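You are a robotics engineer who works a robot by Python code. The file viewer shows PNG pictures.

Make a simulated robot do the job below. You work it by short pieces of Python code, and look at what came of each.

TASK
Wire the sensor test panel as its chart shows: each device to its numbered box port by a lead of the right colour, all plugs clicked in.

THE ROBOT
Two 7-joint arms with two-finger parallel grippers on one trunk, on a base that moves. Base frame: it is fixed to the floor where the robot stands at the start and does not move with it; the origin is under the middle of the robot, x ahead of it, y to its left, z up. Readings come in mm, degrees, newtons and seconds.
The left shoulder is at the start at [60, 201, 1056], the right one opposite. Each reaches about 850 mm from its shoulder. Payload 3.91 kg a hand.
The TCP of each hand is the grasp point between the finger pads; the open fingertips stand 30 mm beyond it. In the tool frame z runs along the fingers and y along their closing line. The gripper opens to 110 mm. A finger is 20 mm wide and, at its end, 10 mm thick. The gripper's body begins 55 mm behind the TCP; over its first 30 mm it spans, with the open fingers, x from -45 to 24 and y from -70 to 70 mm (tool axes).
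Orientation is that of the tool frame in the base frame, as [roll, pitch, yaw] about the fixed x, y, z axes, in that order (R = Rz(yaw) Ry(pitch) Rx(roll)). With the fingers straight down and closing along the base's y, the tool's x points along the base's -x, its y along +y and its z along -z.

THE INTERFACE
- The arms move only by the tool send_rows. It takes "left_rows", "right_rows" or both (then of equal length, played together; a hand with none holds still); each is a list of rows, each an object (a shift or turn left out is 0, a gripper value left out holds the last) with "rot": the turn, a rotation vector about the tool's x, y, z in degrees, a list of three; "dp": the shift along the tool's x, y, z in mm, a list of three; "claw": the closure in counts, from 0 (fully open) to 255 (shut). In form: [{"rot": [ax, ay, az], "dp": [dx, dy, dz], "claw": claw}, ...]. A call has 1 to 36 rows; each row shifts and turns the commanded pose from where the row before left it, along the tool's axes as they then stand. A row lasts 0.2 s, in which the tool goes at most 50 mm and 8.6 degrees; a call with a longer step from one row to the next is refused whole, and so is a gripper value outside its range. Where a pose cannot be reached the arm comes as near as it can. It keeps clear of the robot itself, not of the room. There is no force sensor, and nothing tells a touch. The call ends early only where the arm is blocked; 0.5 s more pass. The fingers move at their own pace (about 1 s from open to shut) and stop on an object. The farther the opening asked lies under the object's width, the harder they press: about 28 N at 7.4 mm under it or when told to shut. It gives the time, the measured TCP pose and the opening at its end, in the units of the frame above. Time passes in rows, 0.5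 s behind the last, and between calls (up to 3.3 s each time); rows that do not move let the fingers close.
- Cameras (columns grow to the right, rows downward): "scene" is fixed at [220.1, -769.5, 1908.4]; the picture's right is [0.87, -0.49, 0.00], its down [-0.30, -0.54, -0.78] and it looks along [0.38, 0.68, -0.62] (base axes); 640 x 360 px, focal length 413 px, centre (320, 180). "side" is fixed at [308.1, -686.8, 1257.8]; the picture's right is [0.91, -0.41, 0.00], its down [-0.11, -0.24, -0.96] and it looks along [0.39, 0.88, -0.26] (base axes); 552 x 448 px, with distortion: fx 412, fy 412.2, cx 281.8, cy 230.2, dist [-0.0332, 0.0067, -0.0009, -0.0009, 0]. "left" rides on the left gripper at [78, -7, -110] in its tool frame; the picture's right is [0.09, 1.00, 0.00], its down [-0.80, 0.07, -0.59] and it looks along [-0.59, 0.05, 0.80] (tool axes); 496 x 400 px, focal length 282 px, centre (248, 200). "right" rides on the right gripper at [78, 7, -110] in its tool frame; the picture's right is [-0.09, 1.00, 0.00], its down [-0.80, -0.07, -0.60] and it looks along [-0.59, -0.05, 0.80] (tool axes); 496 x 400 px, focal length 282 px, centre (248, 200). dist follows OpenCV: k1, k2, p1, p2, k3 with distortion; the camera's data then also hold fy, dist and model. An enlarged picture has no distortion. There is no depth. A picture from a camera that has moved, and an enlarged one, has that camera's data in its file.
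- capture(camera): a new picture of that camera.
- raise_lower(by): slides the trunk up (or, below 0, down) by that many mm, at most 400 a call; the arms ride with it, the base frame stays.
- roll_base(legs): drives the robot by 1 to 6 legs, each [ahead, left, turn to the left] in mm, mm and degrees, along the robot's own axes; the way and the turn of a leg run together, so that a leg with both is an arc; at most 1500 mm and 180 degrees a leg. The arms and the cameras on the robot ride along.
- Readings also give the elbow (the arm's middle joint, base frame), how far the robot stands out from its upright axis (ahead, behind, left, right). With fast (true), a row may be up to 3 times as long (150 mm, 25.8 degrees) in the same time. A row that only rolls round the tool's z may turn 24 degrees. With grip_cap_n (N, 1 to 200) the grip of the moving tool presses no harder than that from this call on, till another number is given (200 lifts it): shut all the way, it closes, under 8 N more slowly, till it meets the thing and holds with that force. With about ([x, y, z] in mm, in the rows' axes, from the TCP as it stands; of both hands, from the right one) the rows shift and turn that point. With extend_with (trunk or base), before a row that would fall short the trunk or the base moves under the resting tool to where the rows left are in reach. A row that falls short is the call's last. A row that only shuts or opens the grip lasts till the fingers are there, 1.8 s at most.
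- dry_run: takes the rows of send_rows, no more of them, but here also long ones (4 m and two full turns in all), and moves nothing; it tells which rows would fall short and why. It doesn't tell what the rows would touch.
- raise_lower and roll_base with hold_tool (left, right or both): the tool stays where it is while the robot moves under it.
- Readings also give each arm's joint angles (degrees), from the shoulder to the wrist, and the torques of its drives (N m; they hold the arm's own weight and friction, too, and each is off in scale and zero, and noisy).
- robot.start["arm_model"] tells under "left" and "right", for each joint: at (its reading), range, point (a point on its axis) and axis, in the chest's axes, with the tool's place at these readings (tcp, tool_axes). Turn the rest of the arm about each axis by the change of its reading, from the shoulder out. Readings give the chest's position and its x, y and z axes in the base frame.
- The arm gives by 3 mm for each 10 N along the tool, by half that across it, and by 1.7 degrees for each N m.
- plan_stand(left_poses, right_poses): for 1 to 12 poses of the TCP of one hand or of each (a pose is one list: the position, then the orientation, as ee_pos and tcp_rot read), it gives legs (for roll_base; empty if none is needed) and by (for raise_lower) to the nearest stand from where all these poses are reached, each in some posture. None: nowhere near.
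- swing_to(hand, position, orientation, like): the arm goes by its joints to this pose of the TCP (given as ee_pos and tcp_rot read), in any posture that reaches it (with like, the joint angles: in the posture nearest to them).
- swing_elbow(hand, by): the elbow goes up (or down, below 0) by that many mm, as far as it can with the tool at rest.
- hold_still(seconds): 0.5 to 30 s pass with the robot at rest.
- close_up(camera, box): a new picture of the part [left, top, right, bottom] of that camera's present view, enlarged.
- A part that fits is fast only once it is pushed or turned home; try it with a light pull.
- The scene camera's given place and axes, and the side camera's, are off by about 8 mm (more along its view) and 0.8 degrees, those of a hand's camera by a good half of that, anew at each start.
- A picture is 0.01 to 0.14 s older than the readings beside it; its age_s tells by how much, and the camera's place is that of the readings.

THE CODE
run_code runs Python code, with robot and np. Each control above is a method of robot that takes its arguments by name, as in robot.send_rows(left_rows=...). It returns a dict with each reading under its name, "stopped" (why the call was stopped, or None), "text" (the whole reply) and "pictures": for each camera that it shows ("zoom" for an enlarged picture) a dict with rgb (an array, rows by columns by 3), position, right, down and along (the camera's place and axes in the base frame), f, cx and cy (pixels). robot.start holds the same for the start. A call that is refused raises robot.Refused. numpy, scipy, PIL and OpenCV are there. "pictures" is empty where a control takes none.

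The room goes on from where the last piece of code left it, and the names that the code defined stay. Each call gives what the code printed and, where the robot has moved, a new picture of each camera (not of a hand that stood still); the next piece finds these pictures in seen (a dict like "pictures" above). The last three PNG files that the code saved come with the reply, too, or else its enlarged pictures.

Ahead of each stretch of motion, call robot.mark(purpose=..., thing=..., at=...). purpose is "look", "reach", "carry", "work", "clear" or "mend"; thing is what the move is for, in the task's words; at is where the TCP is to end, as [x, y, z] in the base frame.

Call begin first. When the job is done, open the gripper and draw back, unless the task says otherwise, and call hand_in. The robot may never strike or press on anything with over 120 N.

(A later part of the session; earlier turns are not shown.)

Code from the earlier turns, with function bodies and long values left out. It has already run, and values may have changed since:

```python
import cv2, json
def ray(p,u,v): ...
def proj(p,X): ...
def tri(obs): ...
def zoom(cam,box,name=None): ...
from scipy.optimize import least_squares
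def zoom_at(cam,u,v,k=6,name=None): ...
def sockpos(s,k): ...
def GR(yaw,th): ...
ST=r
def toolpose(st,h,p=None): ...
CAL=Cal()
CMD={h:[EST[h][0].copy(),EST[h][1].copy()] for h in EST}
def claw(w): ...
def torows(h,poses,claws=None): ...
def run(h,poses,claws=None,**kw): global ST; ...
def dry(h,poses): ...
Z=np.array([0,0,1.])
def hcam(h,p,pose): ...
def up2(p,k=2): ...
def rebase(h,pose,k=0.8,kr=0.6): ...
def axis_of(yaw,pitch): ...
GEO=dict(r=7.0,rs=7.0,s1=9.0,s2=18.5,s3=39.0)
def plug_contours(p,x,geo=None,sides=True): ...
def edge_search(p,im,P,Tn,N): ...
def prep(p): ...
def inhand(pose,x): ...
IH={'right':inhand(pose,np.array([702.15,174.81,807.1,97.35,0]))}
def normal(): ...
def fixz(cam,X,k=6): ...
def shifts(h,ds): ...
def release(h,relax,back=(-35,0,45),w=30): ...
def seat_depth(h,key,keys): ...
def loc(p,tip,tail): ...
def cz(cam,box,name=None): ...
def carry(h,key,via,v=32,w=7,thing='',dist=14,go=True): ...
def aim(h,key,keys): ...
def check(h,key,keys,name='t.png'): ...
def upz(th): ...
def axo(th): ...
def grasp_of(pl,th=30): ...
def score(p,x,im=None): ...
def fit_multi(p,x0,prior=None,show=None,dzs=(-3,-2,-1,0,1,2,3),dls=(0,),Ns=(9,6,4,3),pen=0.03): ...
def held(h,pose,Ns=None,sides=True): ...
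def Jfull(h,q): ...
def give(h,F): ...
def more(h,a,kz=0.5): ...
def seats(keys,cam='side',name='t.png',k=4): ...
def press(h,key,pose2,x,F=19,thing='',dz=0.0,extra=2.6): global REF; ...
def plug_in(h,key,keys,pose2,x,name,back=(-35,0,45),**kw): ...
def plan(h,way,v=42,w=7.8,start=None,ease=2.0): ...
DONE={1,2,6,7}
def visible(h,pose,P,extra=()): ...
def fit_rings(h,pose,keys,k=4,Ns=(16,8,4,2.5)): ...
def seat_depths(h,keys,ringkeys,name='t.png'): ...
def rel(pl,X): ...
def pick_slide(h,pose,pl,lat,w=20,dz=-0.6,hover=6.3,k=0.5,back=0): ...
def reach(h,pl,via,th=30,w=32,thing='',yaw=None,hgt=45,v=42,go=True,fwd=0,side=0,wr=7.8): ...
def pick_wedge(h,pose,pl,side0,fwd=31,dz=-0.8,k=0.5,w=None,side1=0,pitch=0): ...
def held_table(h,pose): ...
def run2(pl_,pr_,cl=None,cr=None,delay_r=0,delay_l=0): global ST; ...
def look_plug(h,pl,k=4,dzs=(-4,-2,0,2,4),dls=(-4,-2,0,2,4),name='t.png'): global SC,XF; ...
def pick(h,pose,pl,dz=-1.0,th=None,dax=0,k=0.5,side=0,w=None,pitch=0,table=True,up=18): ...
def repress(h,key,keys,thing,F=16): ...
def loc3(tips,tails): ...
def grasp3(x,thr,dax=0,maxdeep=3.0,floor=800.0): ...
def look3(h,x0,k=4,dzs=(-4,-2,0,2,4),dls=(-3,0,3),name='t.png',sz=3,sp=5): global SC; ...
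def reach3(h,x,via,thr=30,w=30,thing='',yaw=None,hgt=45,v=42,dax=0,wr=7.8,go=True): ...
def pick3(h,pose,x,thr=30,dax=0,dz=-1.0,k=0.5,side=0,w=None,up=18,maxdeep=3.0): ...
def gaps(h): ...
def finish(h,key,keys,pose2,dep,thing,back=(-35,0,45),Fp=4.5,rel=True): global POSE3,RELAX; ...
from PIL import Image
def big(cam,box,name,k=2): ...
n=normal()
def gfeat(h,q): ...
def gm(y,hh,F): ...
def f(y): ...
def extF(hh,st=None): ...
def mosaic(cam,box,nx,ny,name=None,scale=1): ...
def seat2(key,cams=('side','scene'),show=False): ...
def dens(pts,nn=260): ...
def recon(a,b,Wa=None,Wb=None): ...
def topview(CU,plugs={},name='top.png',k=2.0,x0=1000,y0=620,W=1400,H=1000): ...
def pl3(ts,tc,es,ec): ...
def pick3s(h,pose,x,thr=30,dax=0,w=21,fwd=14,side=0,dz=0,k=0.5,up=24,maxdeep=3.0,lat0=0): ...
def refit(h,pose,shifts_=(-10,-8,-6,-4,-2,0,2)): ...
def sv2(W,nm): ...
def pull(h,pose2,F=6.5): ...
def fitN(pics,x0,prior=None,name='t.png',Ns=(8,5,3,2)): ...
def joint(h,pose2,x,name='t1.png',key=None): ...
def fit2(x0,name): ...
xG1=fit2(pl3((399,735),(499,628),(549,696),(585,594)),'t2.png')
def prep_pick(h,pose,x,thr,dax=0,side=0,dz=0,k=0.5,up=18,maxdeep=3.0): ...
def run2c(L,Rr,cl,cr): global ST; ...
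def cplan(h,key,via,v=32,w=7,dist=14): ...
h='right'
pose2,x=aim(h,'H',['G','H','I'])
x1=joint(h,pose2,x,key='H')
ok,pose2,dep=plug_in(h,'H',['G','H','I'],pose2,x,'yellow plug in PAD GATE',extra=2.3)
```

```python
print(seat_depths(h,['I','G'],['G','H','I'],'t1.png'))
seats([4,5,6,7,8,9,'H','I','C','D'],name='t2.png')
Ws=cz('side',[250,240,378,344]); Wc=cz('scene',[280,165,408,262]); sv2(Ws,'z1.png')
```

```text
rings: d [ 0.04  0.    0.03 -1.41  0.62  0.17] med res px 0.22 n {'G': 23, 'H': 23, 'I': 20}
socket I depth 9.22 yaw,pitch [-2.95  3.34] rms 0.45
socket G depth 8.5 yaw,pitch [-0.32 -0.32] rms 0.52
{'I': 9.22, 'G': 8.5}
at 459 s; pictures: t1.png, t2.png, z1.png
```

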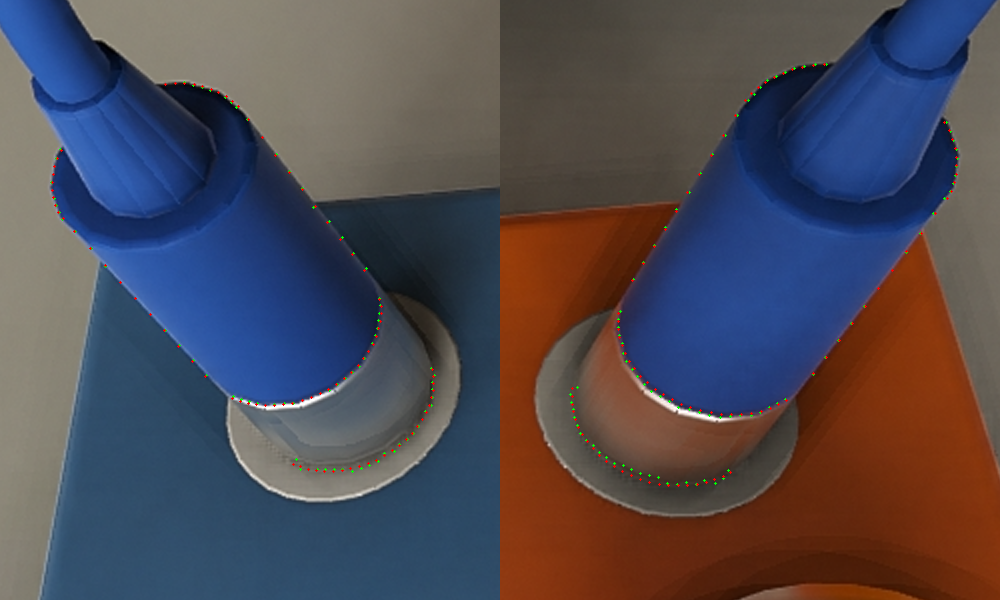

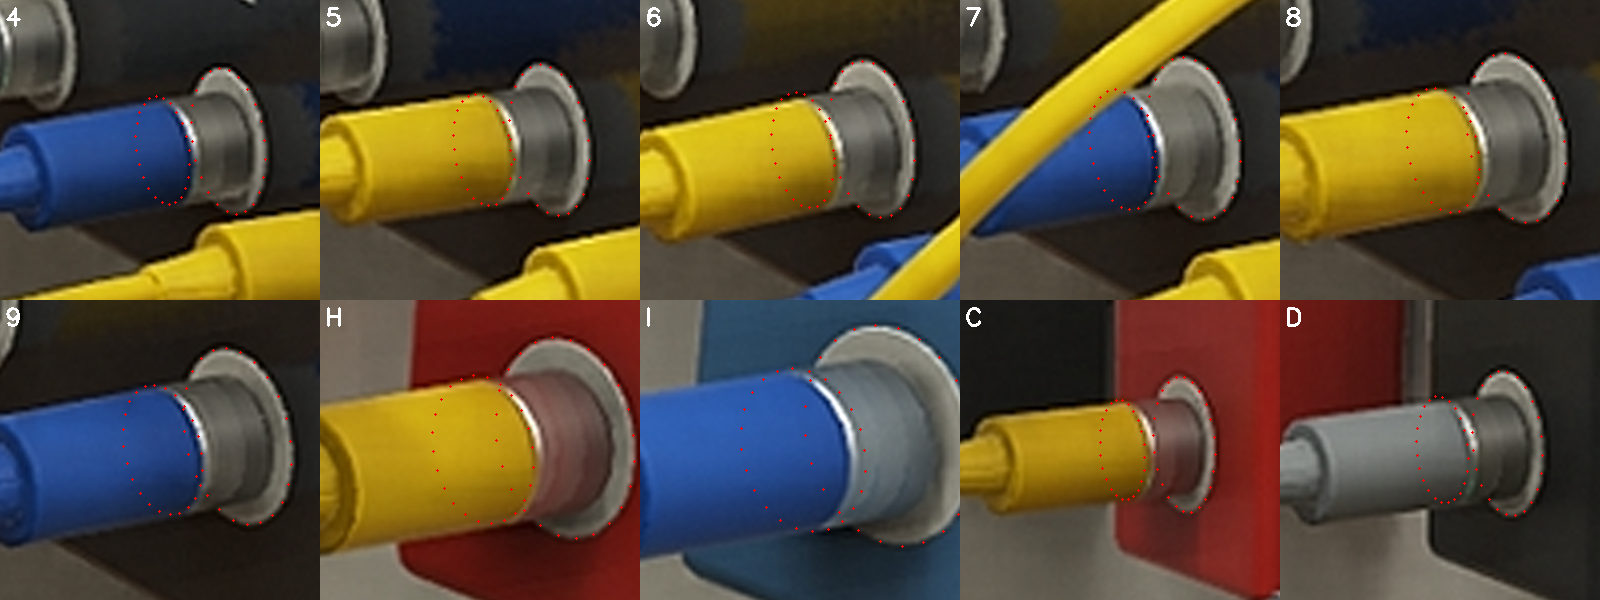

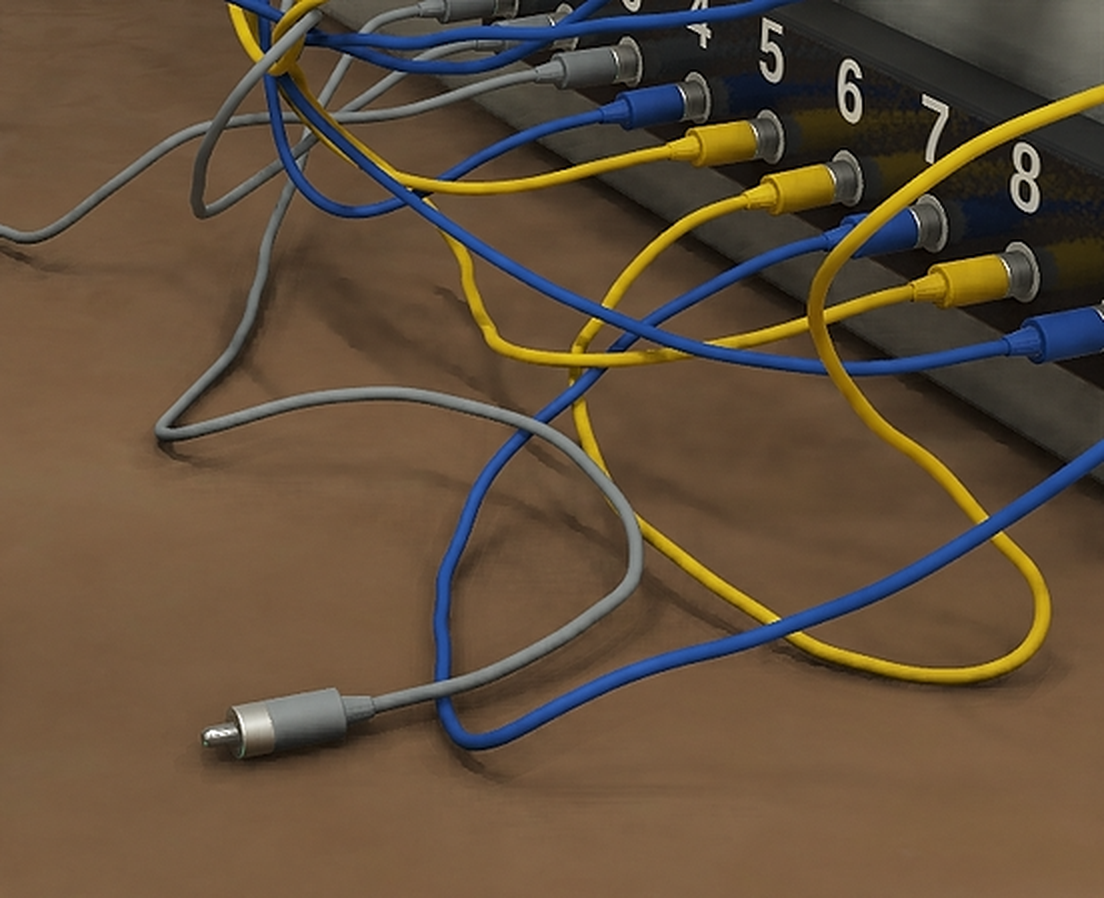

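```python
def seat3(key,hands=(),ringkeys=None,cams=('side','scene'),show=True,poses=None):
    S=sockpos(CAL.SP,key); n=normal(); pics=[fixz(c,S-15*n) for c in cams]
    for hh in hands:
        pose2=poses[hh]; full=hcam(hh,zoom(hh,[0,0,496,400]),pose2); pics.append(hcam(hh,zoom_at(hh,*proj(full,S-16*n),5),pose2))
    ims=[prep(p) for p in pics]
    def X(y): a=axis_of(y[1],y[2]); return np.r_[S+(y[0]-8.8)*n+8.8*a+np.array([0,y[3],y[4]]),y[1],y[2]]
    best=None
    for yw in (-3,0,2):
      for pit in (0,3):
        y=np.array([8.5,yw,pit,0,0.])
        for N in (4,3,2):
            D=[]
            for p,im in zip(pics,ims):
                P,Tn,I=plug_contours(p,X(y),GEO,True); E,nn,gs=edge_search(p,im,P,Tn,N*(1 if p['f']>2000 else 1.5)); D.append((E,nn,np.clip(gs/10,0.1,1)))
            def f(y): return np.concatenate([((proj(p,plug_contours(p,X(y),GEO,True)[0])-E)*nn).sum(1)*wt/0.5 for p,(E,nn,wt) in zip(pics,D)]+[y[3:]/1.0])
            y=least_squares(f,y,loss='cauchy').x
        sc=sum(score(p,X(y),im) for p,im in zip(pics,ims))
        if abs(y[3])<2 and abs(y[4])<2 and (best is None or sc>best[0]): best=(sc,y)
    y=best[1]; print(key,'depth %.2f yaw %.1f pitch %.1f'%tuple(y[:3]),'offset',y[3:],'score',round(best[0],1)); out=[]
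    for p in pics:
        q=up2(p,3 if p['f']>2000 else 1.5); s=q['rgb'].copy()
        for e in proj(q,plug_contours(p,X(y),GEO,True)[0]): cv2.circle(s,(int(e[0]),int(e[1])),1,(255,0,0),-1)
        u,v=proj(q,S-15*n).astype(int); out.append(np.pad(s,((300,300),(400,400),(0,0)))[v+130:v+470,u+190:u+610])
    return np.hstack(out)
pR=fit_rings('right',toolpose(ST,'right',zoom('right',[0,0,496,400])),['G','H','I'])[0]
Image.fromarray(np.vstack([seat3(k,('right',),poses={'right':pR}) for k in ('I','H')])).save('t.png')
```

```text
rings: d [ 0.04  0.    0.03 -1.41  0.63  0.17] med res px 0.19 n {'G': 23, 'H': 23, 'I': 20}
I depth 8.39 yaw -3.5 pitch 1.6 offset [ 0.45 -0.1 ] score 55.4
H depth 9.01 yaw -0.6 pitch 0.6 offset [ 0.09 -0.32] score 58.1
at 459 s; pictures: t.png
```

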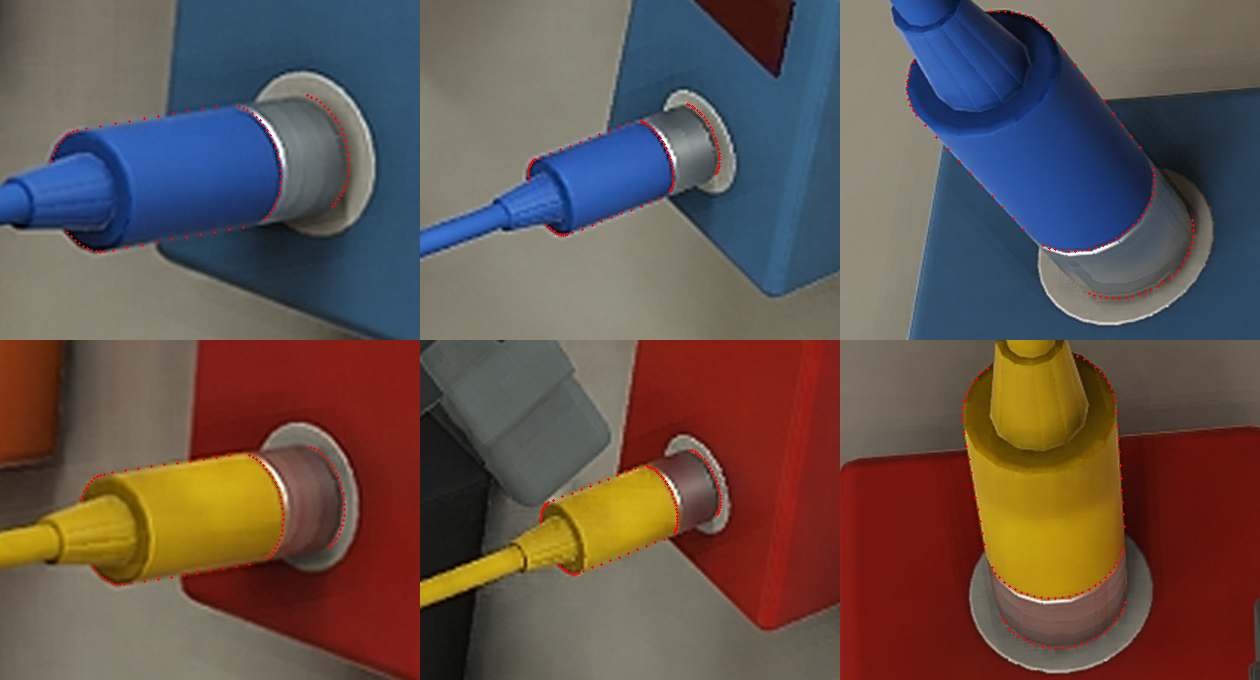

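```python
h='right'; rebase(h,pR,0.7,0.3)
S=sockpos(CAL.SP,'I'); yw=CAL.SP[2]; want=np.array([-22.5,0,38.6]); Pg=S+8.4*n-GR(yw,30)@want+[0,1.0,-0.3]; print(Pg)
ps=plan(h,[(Pg+[-34,12,44],yw,30),(Pg+[-22,0,32],yw,30)],v=28,w=7,ease=2); print(len(ps),dry(h,ps))
robot.mark(purpose='mend',thing='blue plug in PAD EYE, sitting askew',at=[float(a) for a in Pg])
run(h,ps,[claw(28)]*len(ps))
pR=fit_rings(h,toolpose(ST,h,zoom(h,[0,0,496,400])),['H','I'])[0]; print(pR[0]-CMD[h][0])
seat_depths(h,['I'],['H','I'],'t1.png')
Ws=cz('side',[228,200,376,344]); Wc=cz('scene',[258,130,386,262]); sv2(Ws,'z1.png'); sv2(Wc,'z2.png')
```

```text
[ 908.83 -108.63 1021.9 ]
7 every row is in reach
right t 460.8 cmd [ 886.83 -108.63 1053.9 ] [-0.62 30.  ] meas-cmd [ 2.03 -1.3  -0.  ] [-0.1  -0.13 -0.09] gap 27.9 
   q [9.3, 35.5, -12.4, 61.7, -1.4, 48.2, -21.3] tq [-5.55, -15.79, 1.32, -6.81, 0.08, -0.61, 0.04] chest z 1056.4
rings: d [-0.01  0.    0.01 -0.73  0.92 -0.25] med res px 0.23 n {'H': 23, 'I': 23}
[ 0.28 -0.37 -0.85]
rings: d [-0.01  0.    0.01 -0.74  0.92 -0.25] med res px 0.24 n {'H': 23, 'I': 23}
socket I depth 7.75 yaw,pitch [-3.99  0.66] rms 0.37
at 461 s; pictures: scene, right, side, t1.png, z1.png, z2.png
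```

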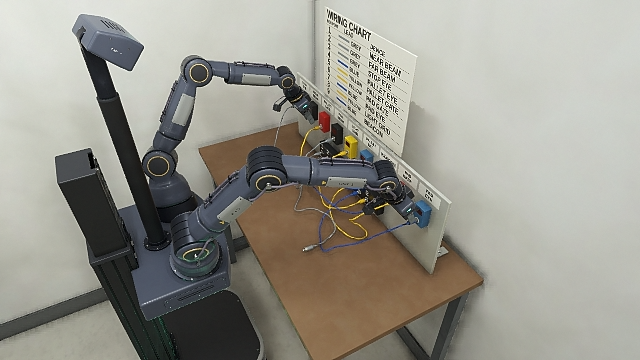

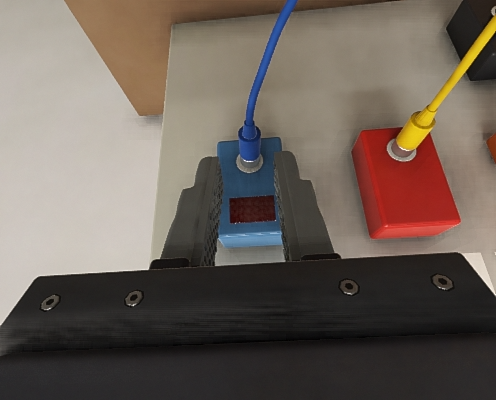

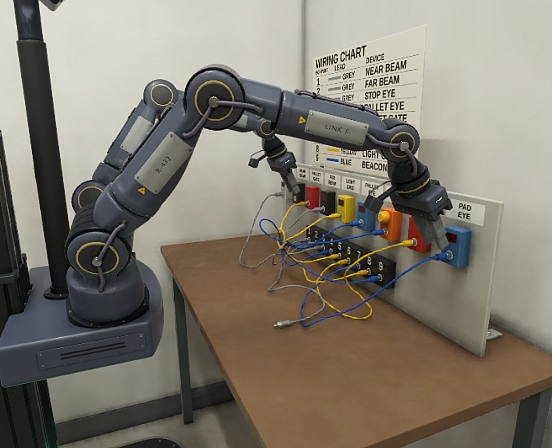

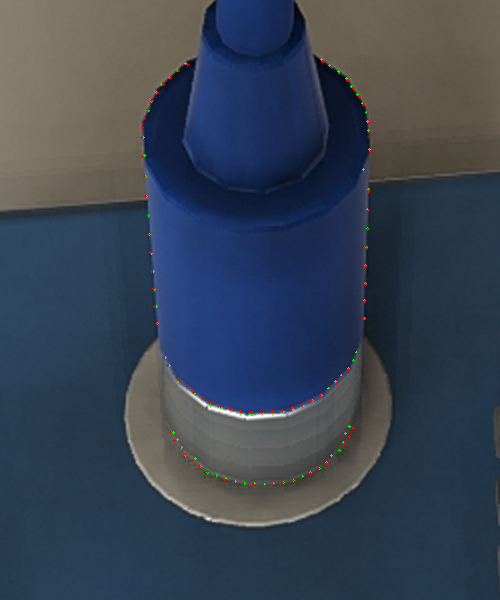

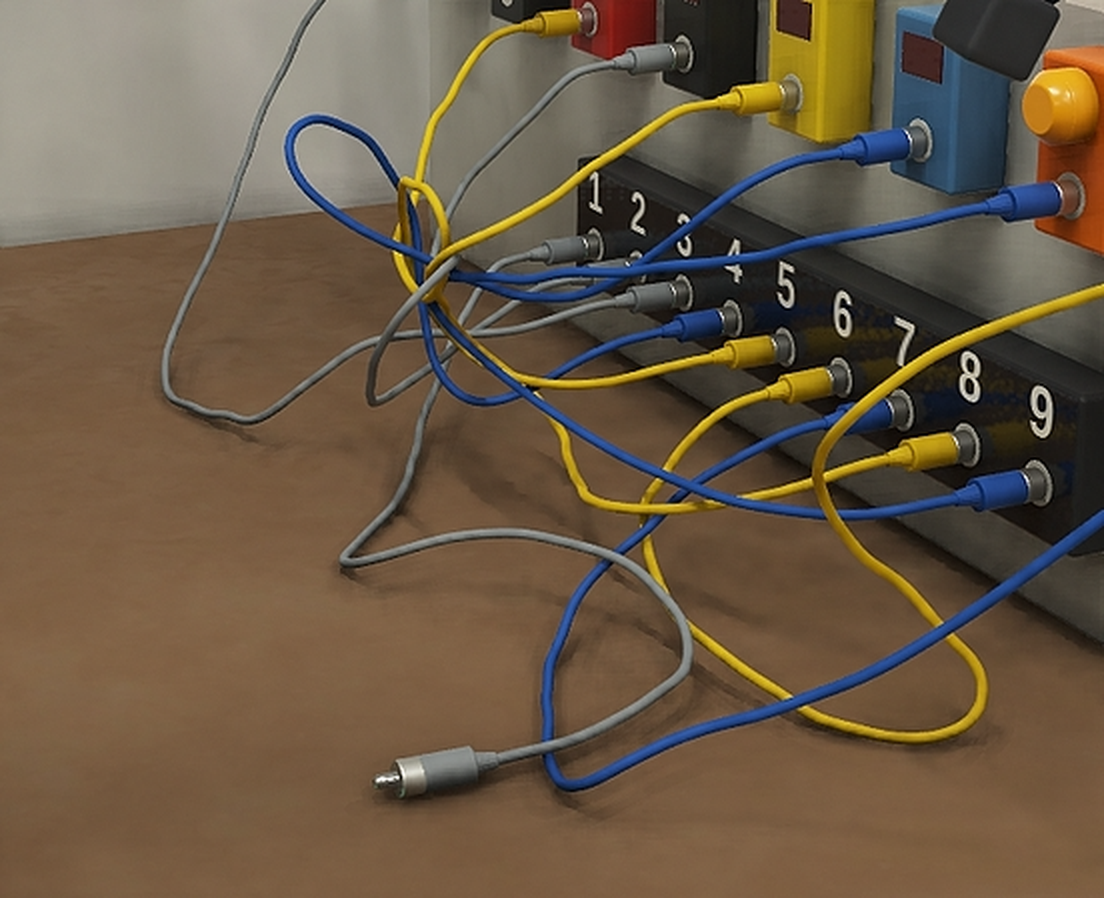

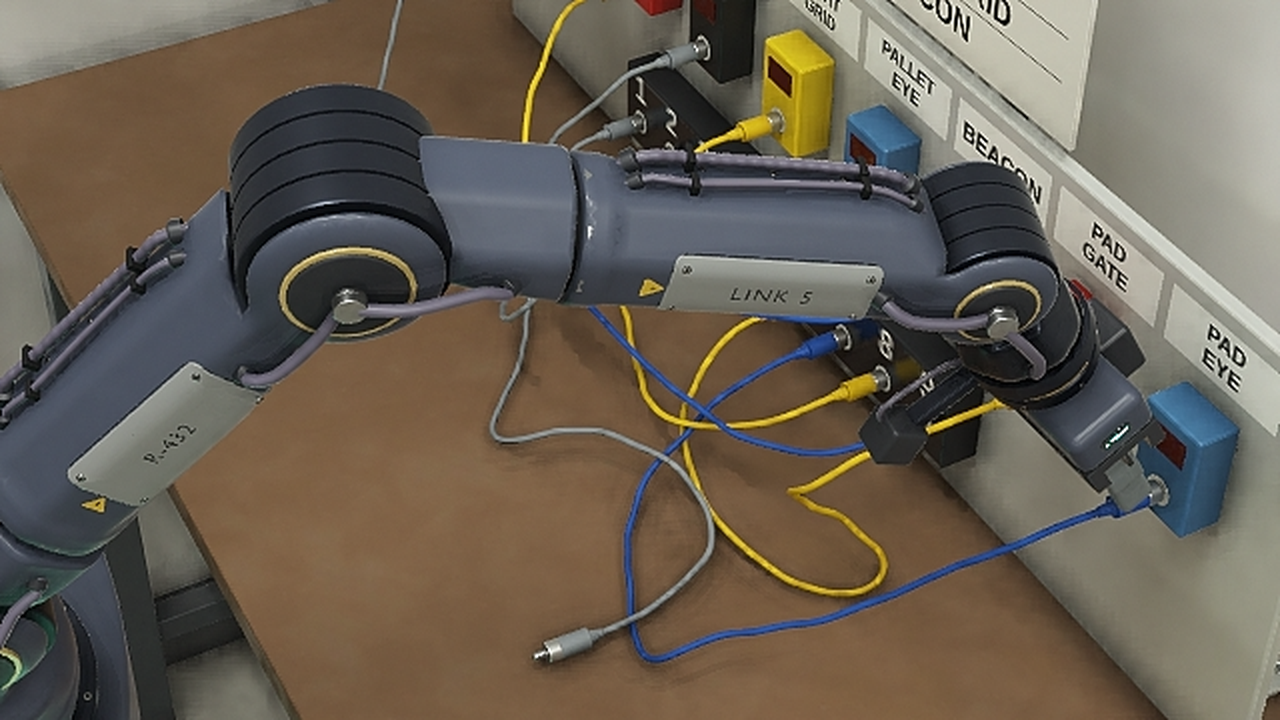

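```python
rebase(h,pR,1.0,0.3); yI=-3.5; aI=axis_of(yI,0)
Pg=S+7.9*n+np.array([0,-0.1,0])-GR(yI,30)@want; print(Pg)
ps=plan(h,[(Pg+[-7,0,14],yI,30),(Pg,yI,30)],v=16,w=5); ps+=[ps[-1]]
run(h,ps,[None]*(len(ps)-1)+[255]); IH[h]=(want.copy(),GR(yI,30).T@aI)
REF=dict((k,v) for k,v in ST.items() if k!='pictures'); print(extF(h)[0])
p2,x,dep0=check(h,'I',['H','I'],'t1.png'); IH[h]=inhand(p2,x)
robot.mark(purpose='work',thing='light pull on the blue plug in PAD EYE',at=[float(a) for a in CMD[h][0]])
rebase(h,p2,1.0,0.0); gv=give(h,5.0*n)+0.7*n; run(h,shifts(h,[-gv*0.5,-gv])); print(extF(h)[0])
p3,x,dep1=check(h,'I',['H','I'],'t2.png')
```

```text
[ 908.4  -107.78 1022.2 ]
right t 463.3 cmd [ 908.4  -107.78 1022.2 ] [-3.5 30. ] meas-cmd [ 2.12 -1.28  1.38] [0.03 0.19 0.09] gap 13.0 
   q [9.2, 41.1, -13.4, 58.2, -1.5, 46.2, -17.7] tq [-6.2, -17.32, 1.29, -6.51, 0.12, -0.49, 0.02] chest z 1056.4
[0.04 0.47 0.18]
rings: d [-0.02 -0.    0.01 -0.9   0.8  -0.39] med res px 0.02 n {'H': 22, 'I': 6}
depth if centred 7.76 | raw 7.62 lat [0.   0.1  0.06] yaw,pitch [-4.    0.76] rms 0.44 
  inhand [-21.33  -0.25  38.04] was [-22.5   0.   38.6] pose-cmd [ 1.12 -0.08  0.4 ] force (array([0., 0., 0.]), 0.0)
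right t 464.0 cmd [ 907.1 -107.8 1021.4] [-3.5 30. ] meas-cmd [ 3.16 -1.07  1.67] [-0.16 -0.21 -0.14] gap 13.0 
   q [9.0, 40.6, -13.5, 59.1, -1.6, 45.3, -17.6] tq [-6.69, -17.1, 1.26, -4.43, 0.13, 0.67, 0.04] chest z 1054.9
[-5.29  2.57 -0.15]
rings: d [ 0.01 -0.    0.01 -1.05  1.3  -0.2 ] med res px 0.22 n {'H': 22, 'I': 6}
depth if centred 7.67 | raw 7.16 lat [0.   0.15 0.24] yaw,pitch [-4.3   0.91] rms 0.39 
  inhand [-21.08  -0.27  37.79] was [-21.33  -0.25  38.04] pose-cmd [2.16 0.2  1.06] force (array([-5.2 ,  2.06, -0.47]), -5.8)
at 464 s; pictures: scene, right, side, t1.png, t2.png
```

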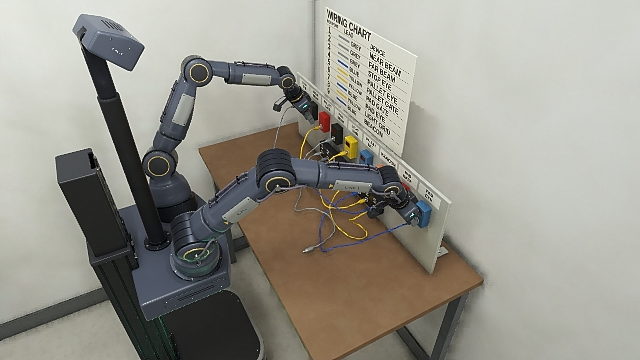

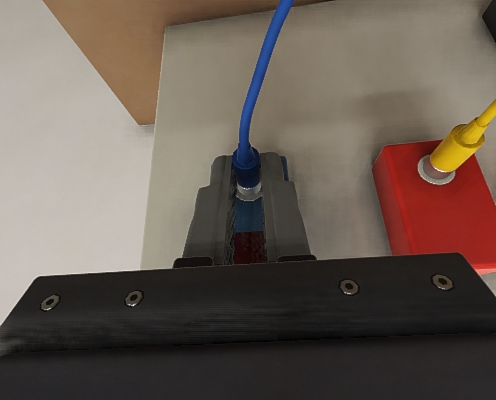

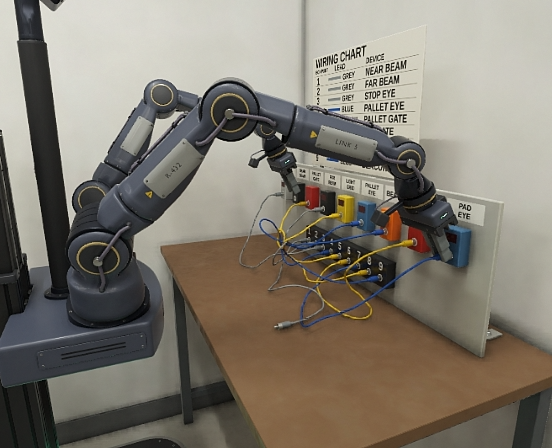

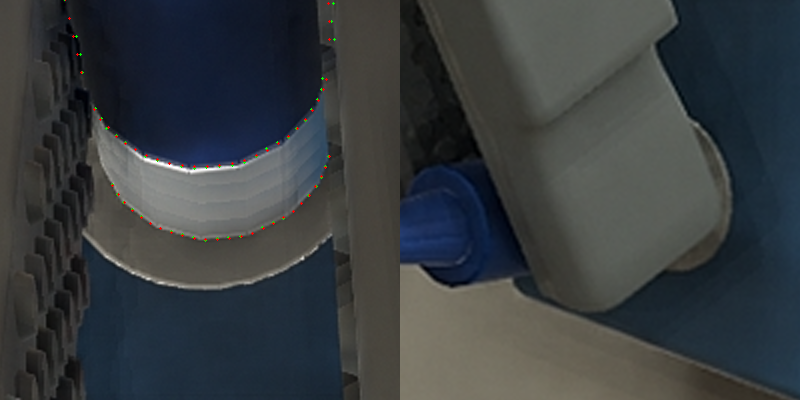

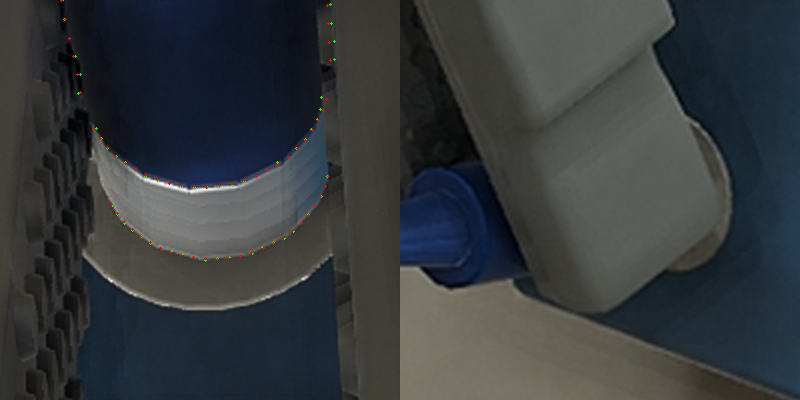

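```python
IH[h]=inhand(p3,x); t_=np.array([-21.4,-0.25,38.1]); R1=GR(yw,30)
e=p2[0]-p3[0]
# pose at rest with the plug square and on its seat
P1=S+8.7*n-R1@t_; off=CMD[h][0]+gv-p2[0]; print(off)
gv19=give(h,19*n); P0_=CMD[h][0].copy(); tgt=P1+off+gv19+1.6*n
ps=[(P0_+(P1+off-P0_)*0.5,GR((yI+yw)/2,30),np.array([(yI+yw)/2,30]),0),(P1+off,R1,np.array([yw,30]),0)]+[(P1+off+(tgt-P1-off)*k,R1,np.array([yw,30]),0) for k in (0.35,0.7,1.0)]
robot.mark(purpose='work',thing='press the blue plug in PAD EYE home',at=[float(a) for a in P1])
run(h,ps); print(extF(h)[0]); p2,x,dep=check(h,'I',['H','I'],'t1.png')
```

```text
[0. 0. 0.]
right t 465.4 cmd [ 918.4  -109.63 1026.91] [-0.62 30.  ] meas-cmd [-5.76 -0.83 -3.29] [0.09 1.33 0.14] gap 13.0 
   q [10.8, 42.4, -11.8, 54.7, -0.9, 49.7, -21.3] tq [-9.42, -20.34, 3.14, -12.33, 0.82, -3.96, 0.12] chest z 1055.1
[15.17 -1.74  4.57]
rings: d [ 0.02 -0.    0.   -1.75  1.31  0.07] med res px 0.13 n {'H': 22, 'I': 6}
depth if centred 8.41 | raw 7.66 lat [-0.   -0.04  0.39] yaw,pitch [-0.96 -1.08] rms 0.38 
  inhand [-20.73  -0.15  37.61] was [-21.08  -0.27  37.79] pose-cmd [-7.74 -0.07 -3.52] force (array([14.72, -2.01,  4.89]), 18.3)
at 466 s; pictures: scene, right, side, t1.png
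```

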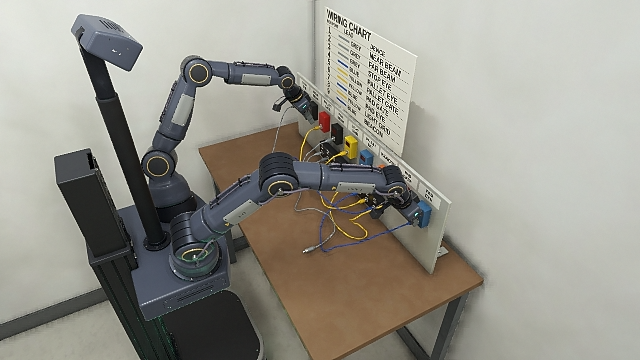

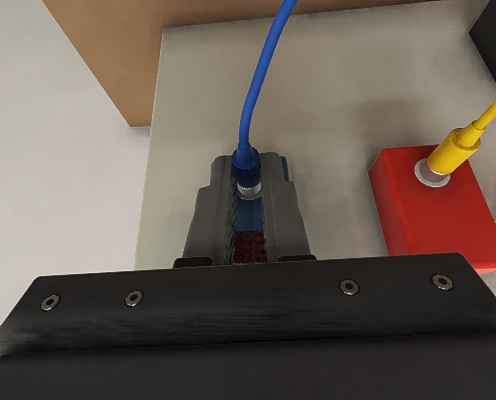

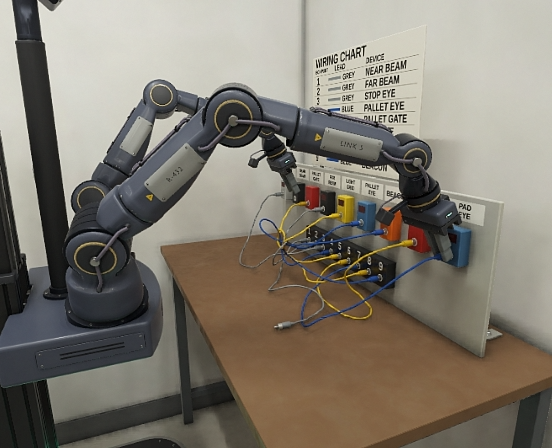

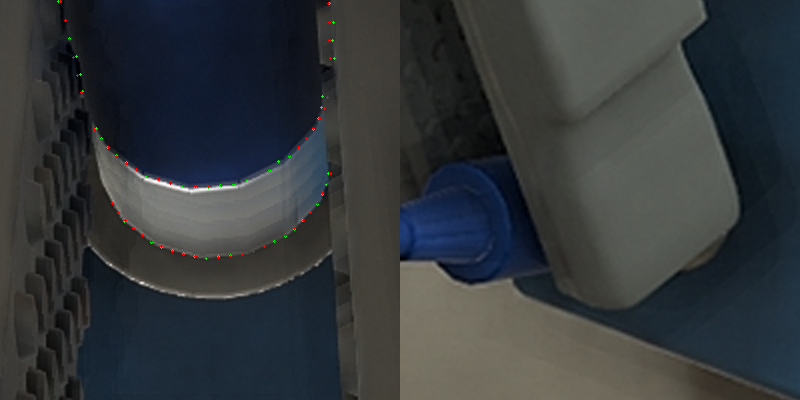

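```python
relax=pull(h,p2,4.5); p3,x,dep2=check(h,'I',['H','I'],'t2.png')
if dep2>dep-0.3:
    back=(-35,0,45); robot.mark(purpose='clear',thing='blue plug in PAD EYE',at=[float(a) for a in CMD[h][0]+np.array(back)])
    release(h,relax*0.7,back=back); seat_depths(h,['I','H'],['H','I'],'t3.png'); seats(['G','H','I'],name='t1.png')
```

```text
right t 466.4 cmd [ 907.72 -109.55 1021.65] [-0.62 30.  ] meas-cmd [ 3.73 -1.2   0.79] [-0.19 -0.49  0.03] gap 13.0 
   q [10.8, 40.6, -11.6, 58.6, -0.8, 45.8, -21.7] tq [-5.66, -17.79, 1.37, -4.9, 0.14, 0.66, -0.04] chest z 1055.4
pull force [-5.86  2.3   0.84]
rings: d [-0.02 -0.    0.02 -1.37  1.16  0.15] med res px 0.05 n {'H': 21, 'I': 6}
depth if centred 8.34 | raw 7.85 lat [0.   0.02 0.23] yaw,pitch [-0.95  1.14] rms 0.44 
  inhand [-20.98  -0.12  37.71] was [-21.08  -0.27  37.79] pose-cmd [2.15 0.05 0.59] force (array([-5.87,  1.97,  0.68]), -5.6)
right t 468.0 cmd [ 874.46 -109.58 1067.39] [-0.62 30.  ] meas-cmd [ 0.87 -2.11  2.4 ] [ 0.07 -0.03  0.06] gap 29.9 
   q [9.3, 32.6, -12.1, 63.6, -1.9, 49.3, -21.4] tq [-5.63, -14.7, 1.21, -7.1, 0.09, -0.44, 0.03] chest z 1055.7
rings: d [-0.02  0.01  0.01 -1.76  0.78 -0.78] med res px 0.06 n {'H': 23, 'I': 23}
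socket I depth 8.77 yaw,pitch [-0.91  1.82] rms 0.35
socket H depth 8.34 yaw,pitch [ 0.29 -0.14] rms 0.5
at 468 s; pictures: scene, right, side, t2.png, t3.png, t1.png
```

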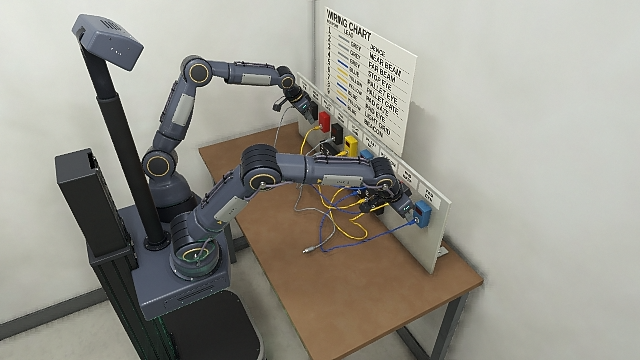

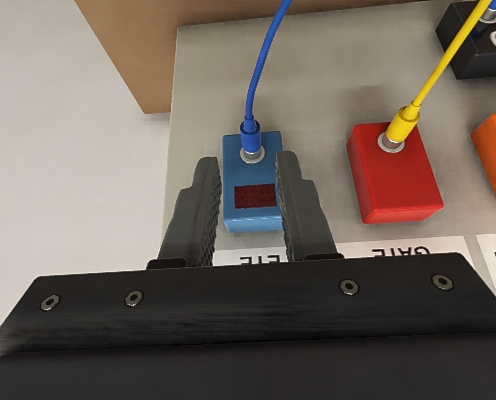

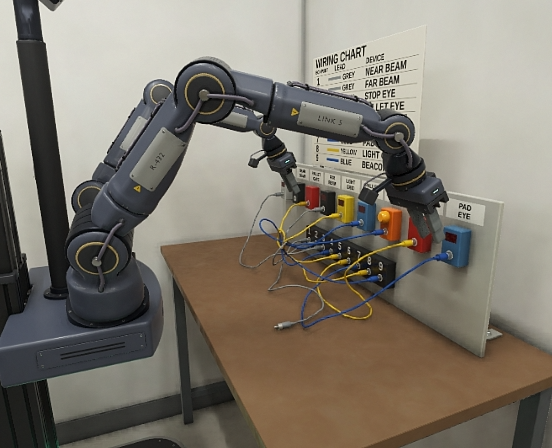

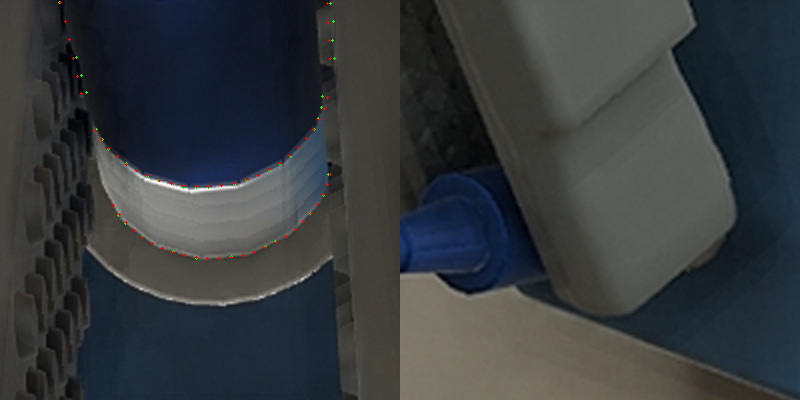

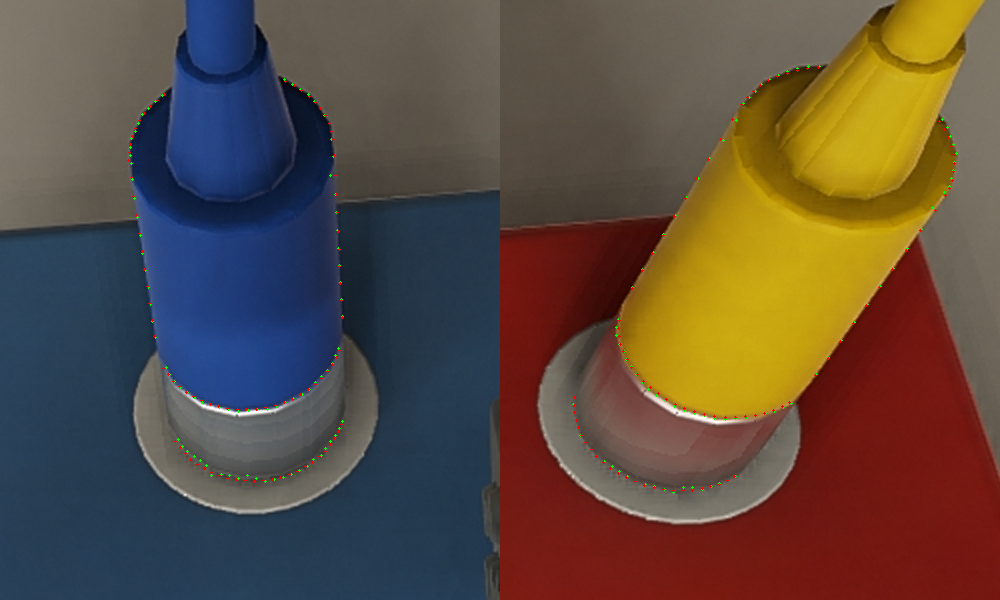

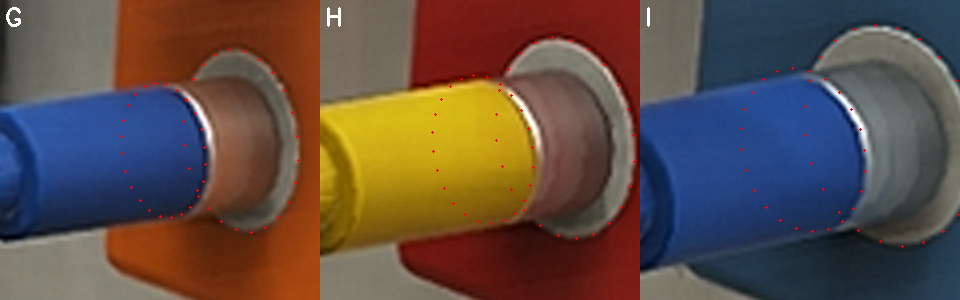

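```python
xG1=fit2(xG1,'t2.png'); plG1=np.array([xG1[0],xG1[1],xG1[3]])
for hh in ('left','right'): rebase(hh,toolpose(ST,hh),0.3,0.5)
g=grasp_of(plG1,30); print(g,'camera',g+GR(plG1[2],30)@np.array([78,-7,-110.]))
Ws=cz('side',[228,200,376,344]); Wc=cz('scene',[258,130,386,262]); sv2(Ws,'z1.png'); sv2(Wc,'z2.png')
pr=plan('right',[(np.array([770,-150,1100.]),-8,28),(np.array([620,-260,1110.]),-20,20)],v=30,w=6,ease=2.5)
pl_=plan('left',[(np.array([770,480,1110.]),40,27),(np.array([650,300,1080.]),115,28),(np.array([660,135,960.]),170,30),(g+45*Z,plG1[2],30)],v=46,w=8.2,ease=2.5)
print(len(pl_),len(pr))
m=len(pl_); Rr=pr+[pr[-1]]*(m-len(pr)); print(robot.dry_run(left_rows=torows('left',pl_),right_rows=torows('right',Rr))['text'])
```

```text
fitN [640.81  99.02 805.33 182.44  -3.97] [12.7, 11.5]
[679.54 100.67 830.78] camera [801.68 112.88 887.04]
26 13
left hand would fall short: row 21, 22, 23, 24, 25 (row 21: joint 6, 7 at its end (1 is at the shoulder); short by 21.0 mm and 5.0 degrees; another posture of the arm reaches the last pose; with extend_with the robot looks for a place from which the rows are in reach)
at 468 s; pictures: scene, side, t2.png, z1.png, z2.png
```

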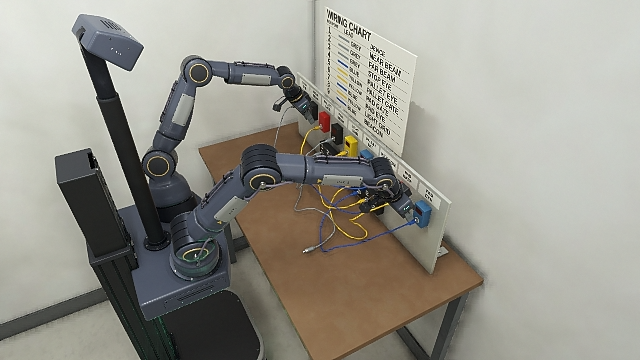

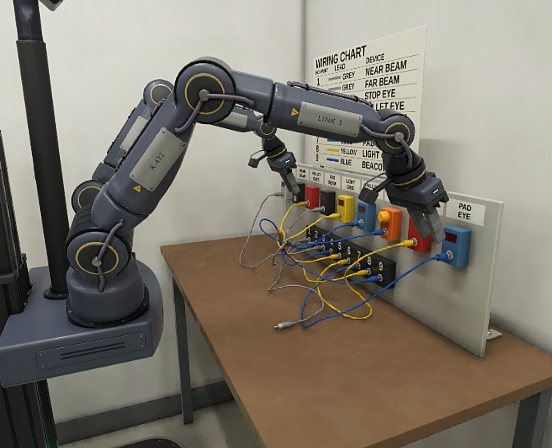

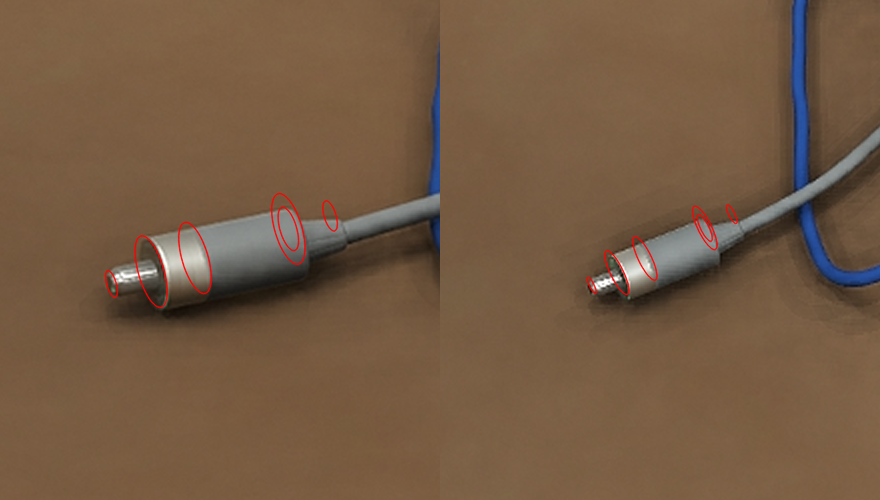

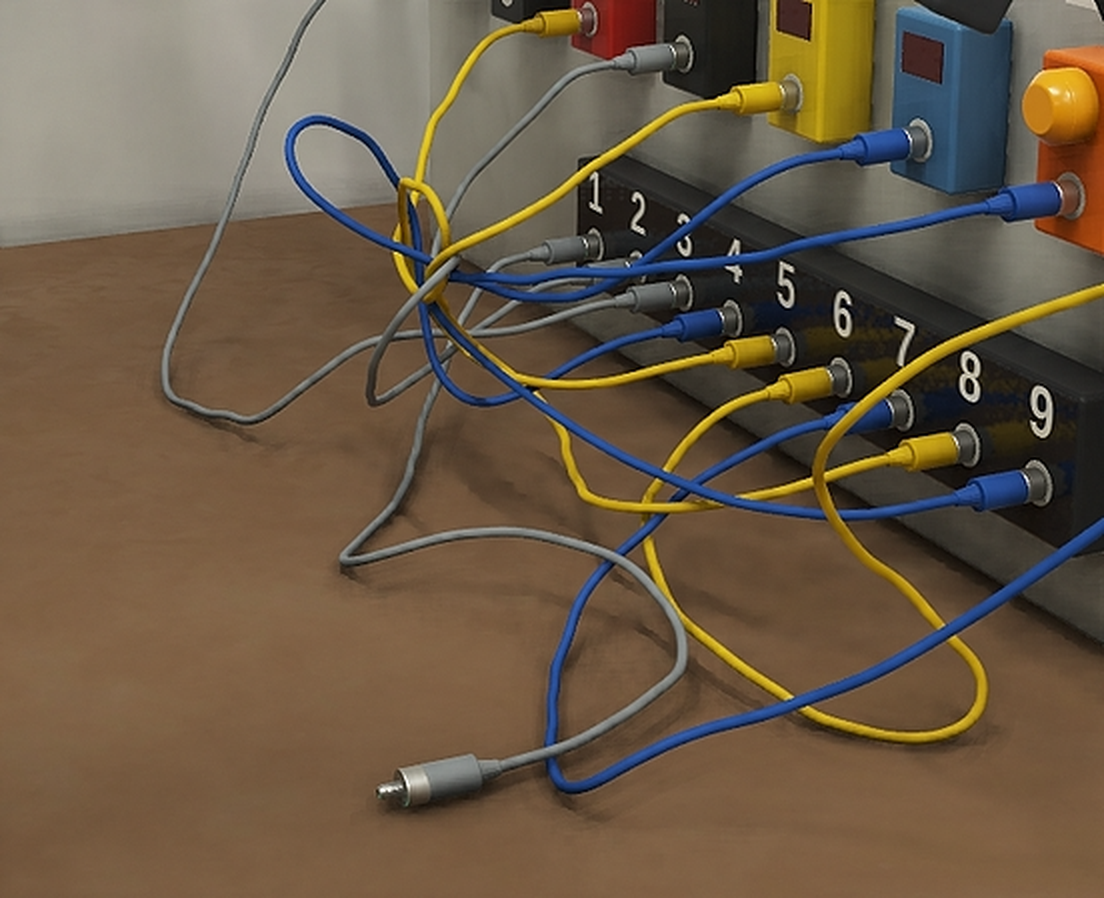

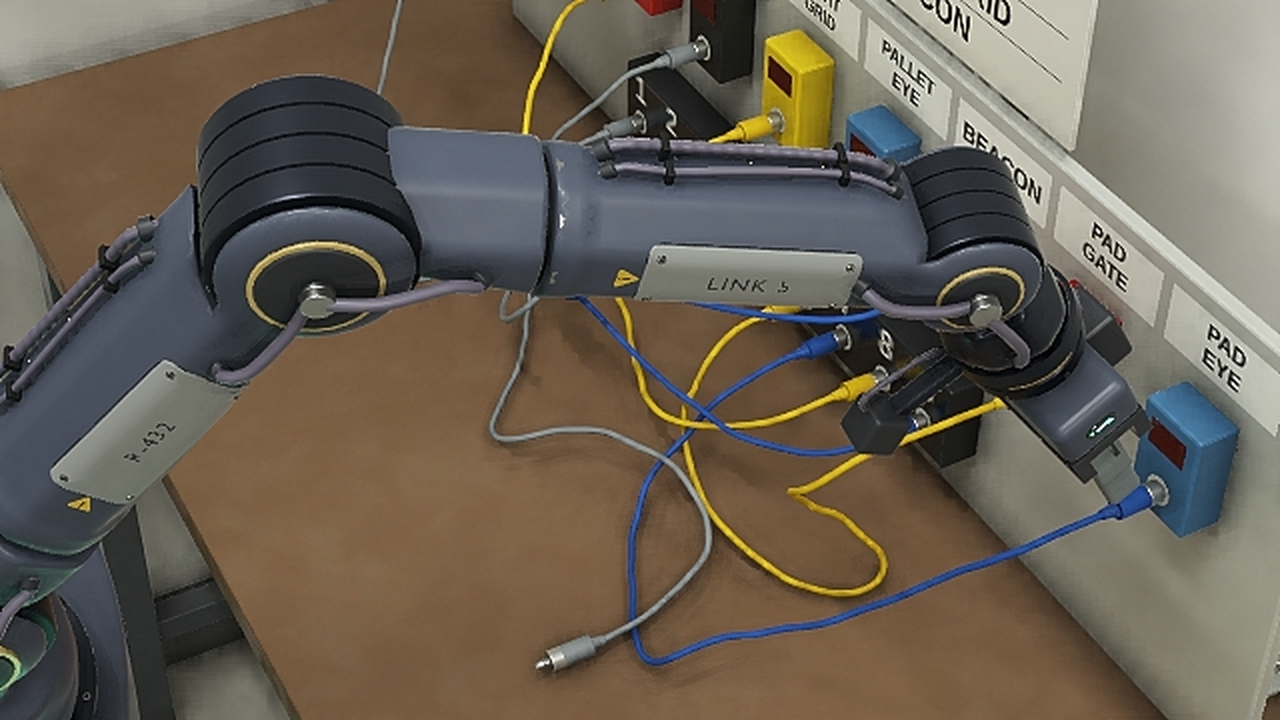

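```python
xG1=fit2(pl3((379,792),(537,668),(499,766),(606,637)),'t2.png'); xG1[3]=xG1[3]-360 if xG1[3]>0 else xG1[3]; plG1=np.array([xG1[0],xG1[1],xG1[3]])
for nm,a_,b_ in (('Y6 apex',(819,475),(793,492)),('Y6 up',(900,372),(865,457)),('Y6 low',(900,590),(850,525)),('B9 port',(830,516),(830,452)),('G1 arc',(682,655),(708,540)),('G2 bight',(373,402),(505,315))):
    print(nm,tri([(Ws,a_[0]/2,a_[1]/2),(Wc,b_[0]/2,b_[1]/2)]))
o,d=ray(Ws,290/2,150/2)
for y_ in (340,380,420): s=(y_-o[1])/d[1]; print('B4 bight if y',o+d*s)
for th in (30,24):
    g=grasp_of(plG1,th); print(th,g,'camera',g+GR(plG1[2],th)@np.array([78,-7,-110.]))
    pl_=plan('left',[(np.array([760,470,1120.]),-35,27),(np.array([640,280,1090.]),-105,26),(np.array([660,125,965.]),-165,th),(g+45*Z,plG1[2],th)],v=46,w=8.2,ease=2.5)
    m=len(pl_); Rr=pr+[pr[-1]]*(m-len(pr)); print(m,robot.dry_run(left_rows=torows('left',pl_),right_rows=torows('right',Rr))['text'])
```

```text
loc3 [ 640.51   93.68  809.15 -175.63    2.54] len 51.6 miss [0.2 0.2 0.5 0.5]
fitN [ 639.15   95.14  807.93 -177.85    1.76] [14.8, 16.7]
Y6 apex (array([802.24,  58.47, 918.71]), [0.5634231304644416, 0.5634231304643208])
Y6 up (array([822.95,  27.35, 965.27]), [7.665713503026565, 7.665713503026393])
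Y6 low (array([848.46,  63.89, 862.61]), [4.065664178158832, 4.065664178158828])
B9 port (array([864.81, 126.07, 868.19]), [10.871207613582442, 10.87120761358242])
G1 arc (array([786.48, 129.91, 820.04]), [0.09647198039630439, 0.09647198039624504])
G2 bight (array([752.51, 364.96, 858.03]), [0.3665926785929376, 0.3665926785928272])
B4 bight if y [703.02 340.   991.04]
B4 bight if y [718.29 380.   980.79]
B4 bight if y [733.57 420.   970.54]
30 [677.88  96.59 830.78] camera [800.08 108.18 887.04]
25 every row is in reach
24 [675.56  96.5  831.27] camera [791.21 107.85 900.04]
25 every row is in reach
at 468 s; pictures: scene, side, t2.png
```

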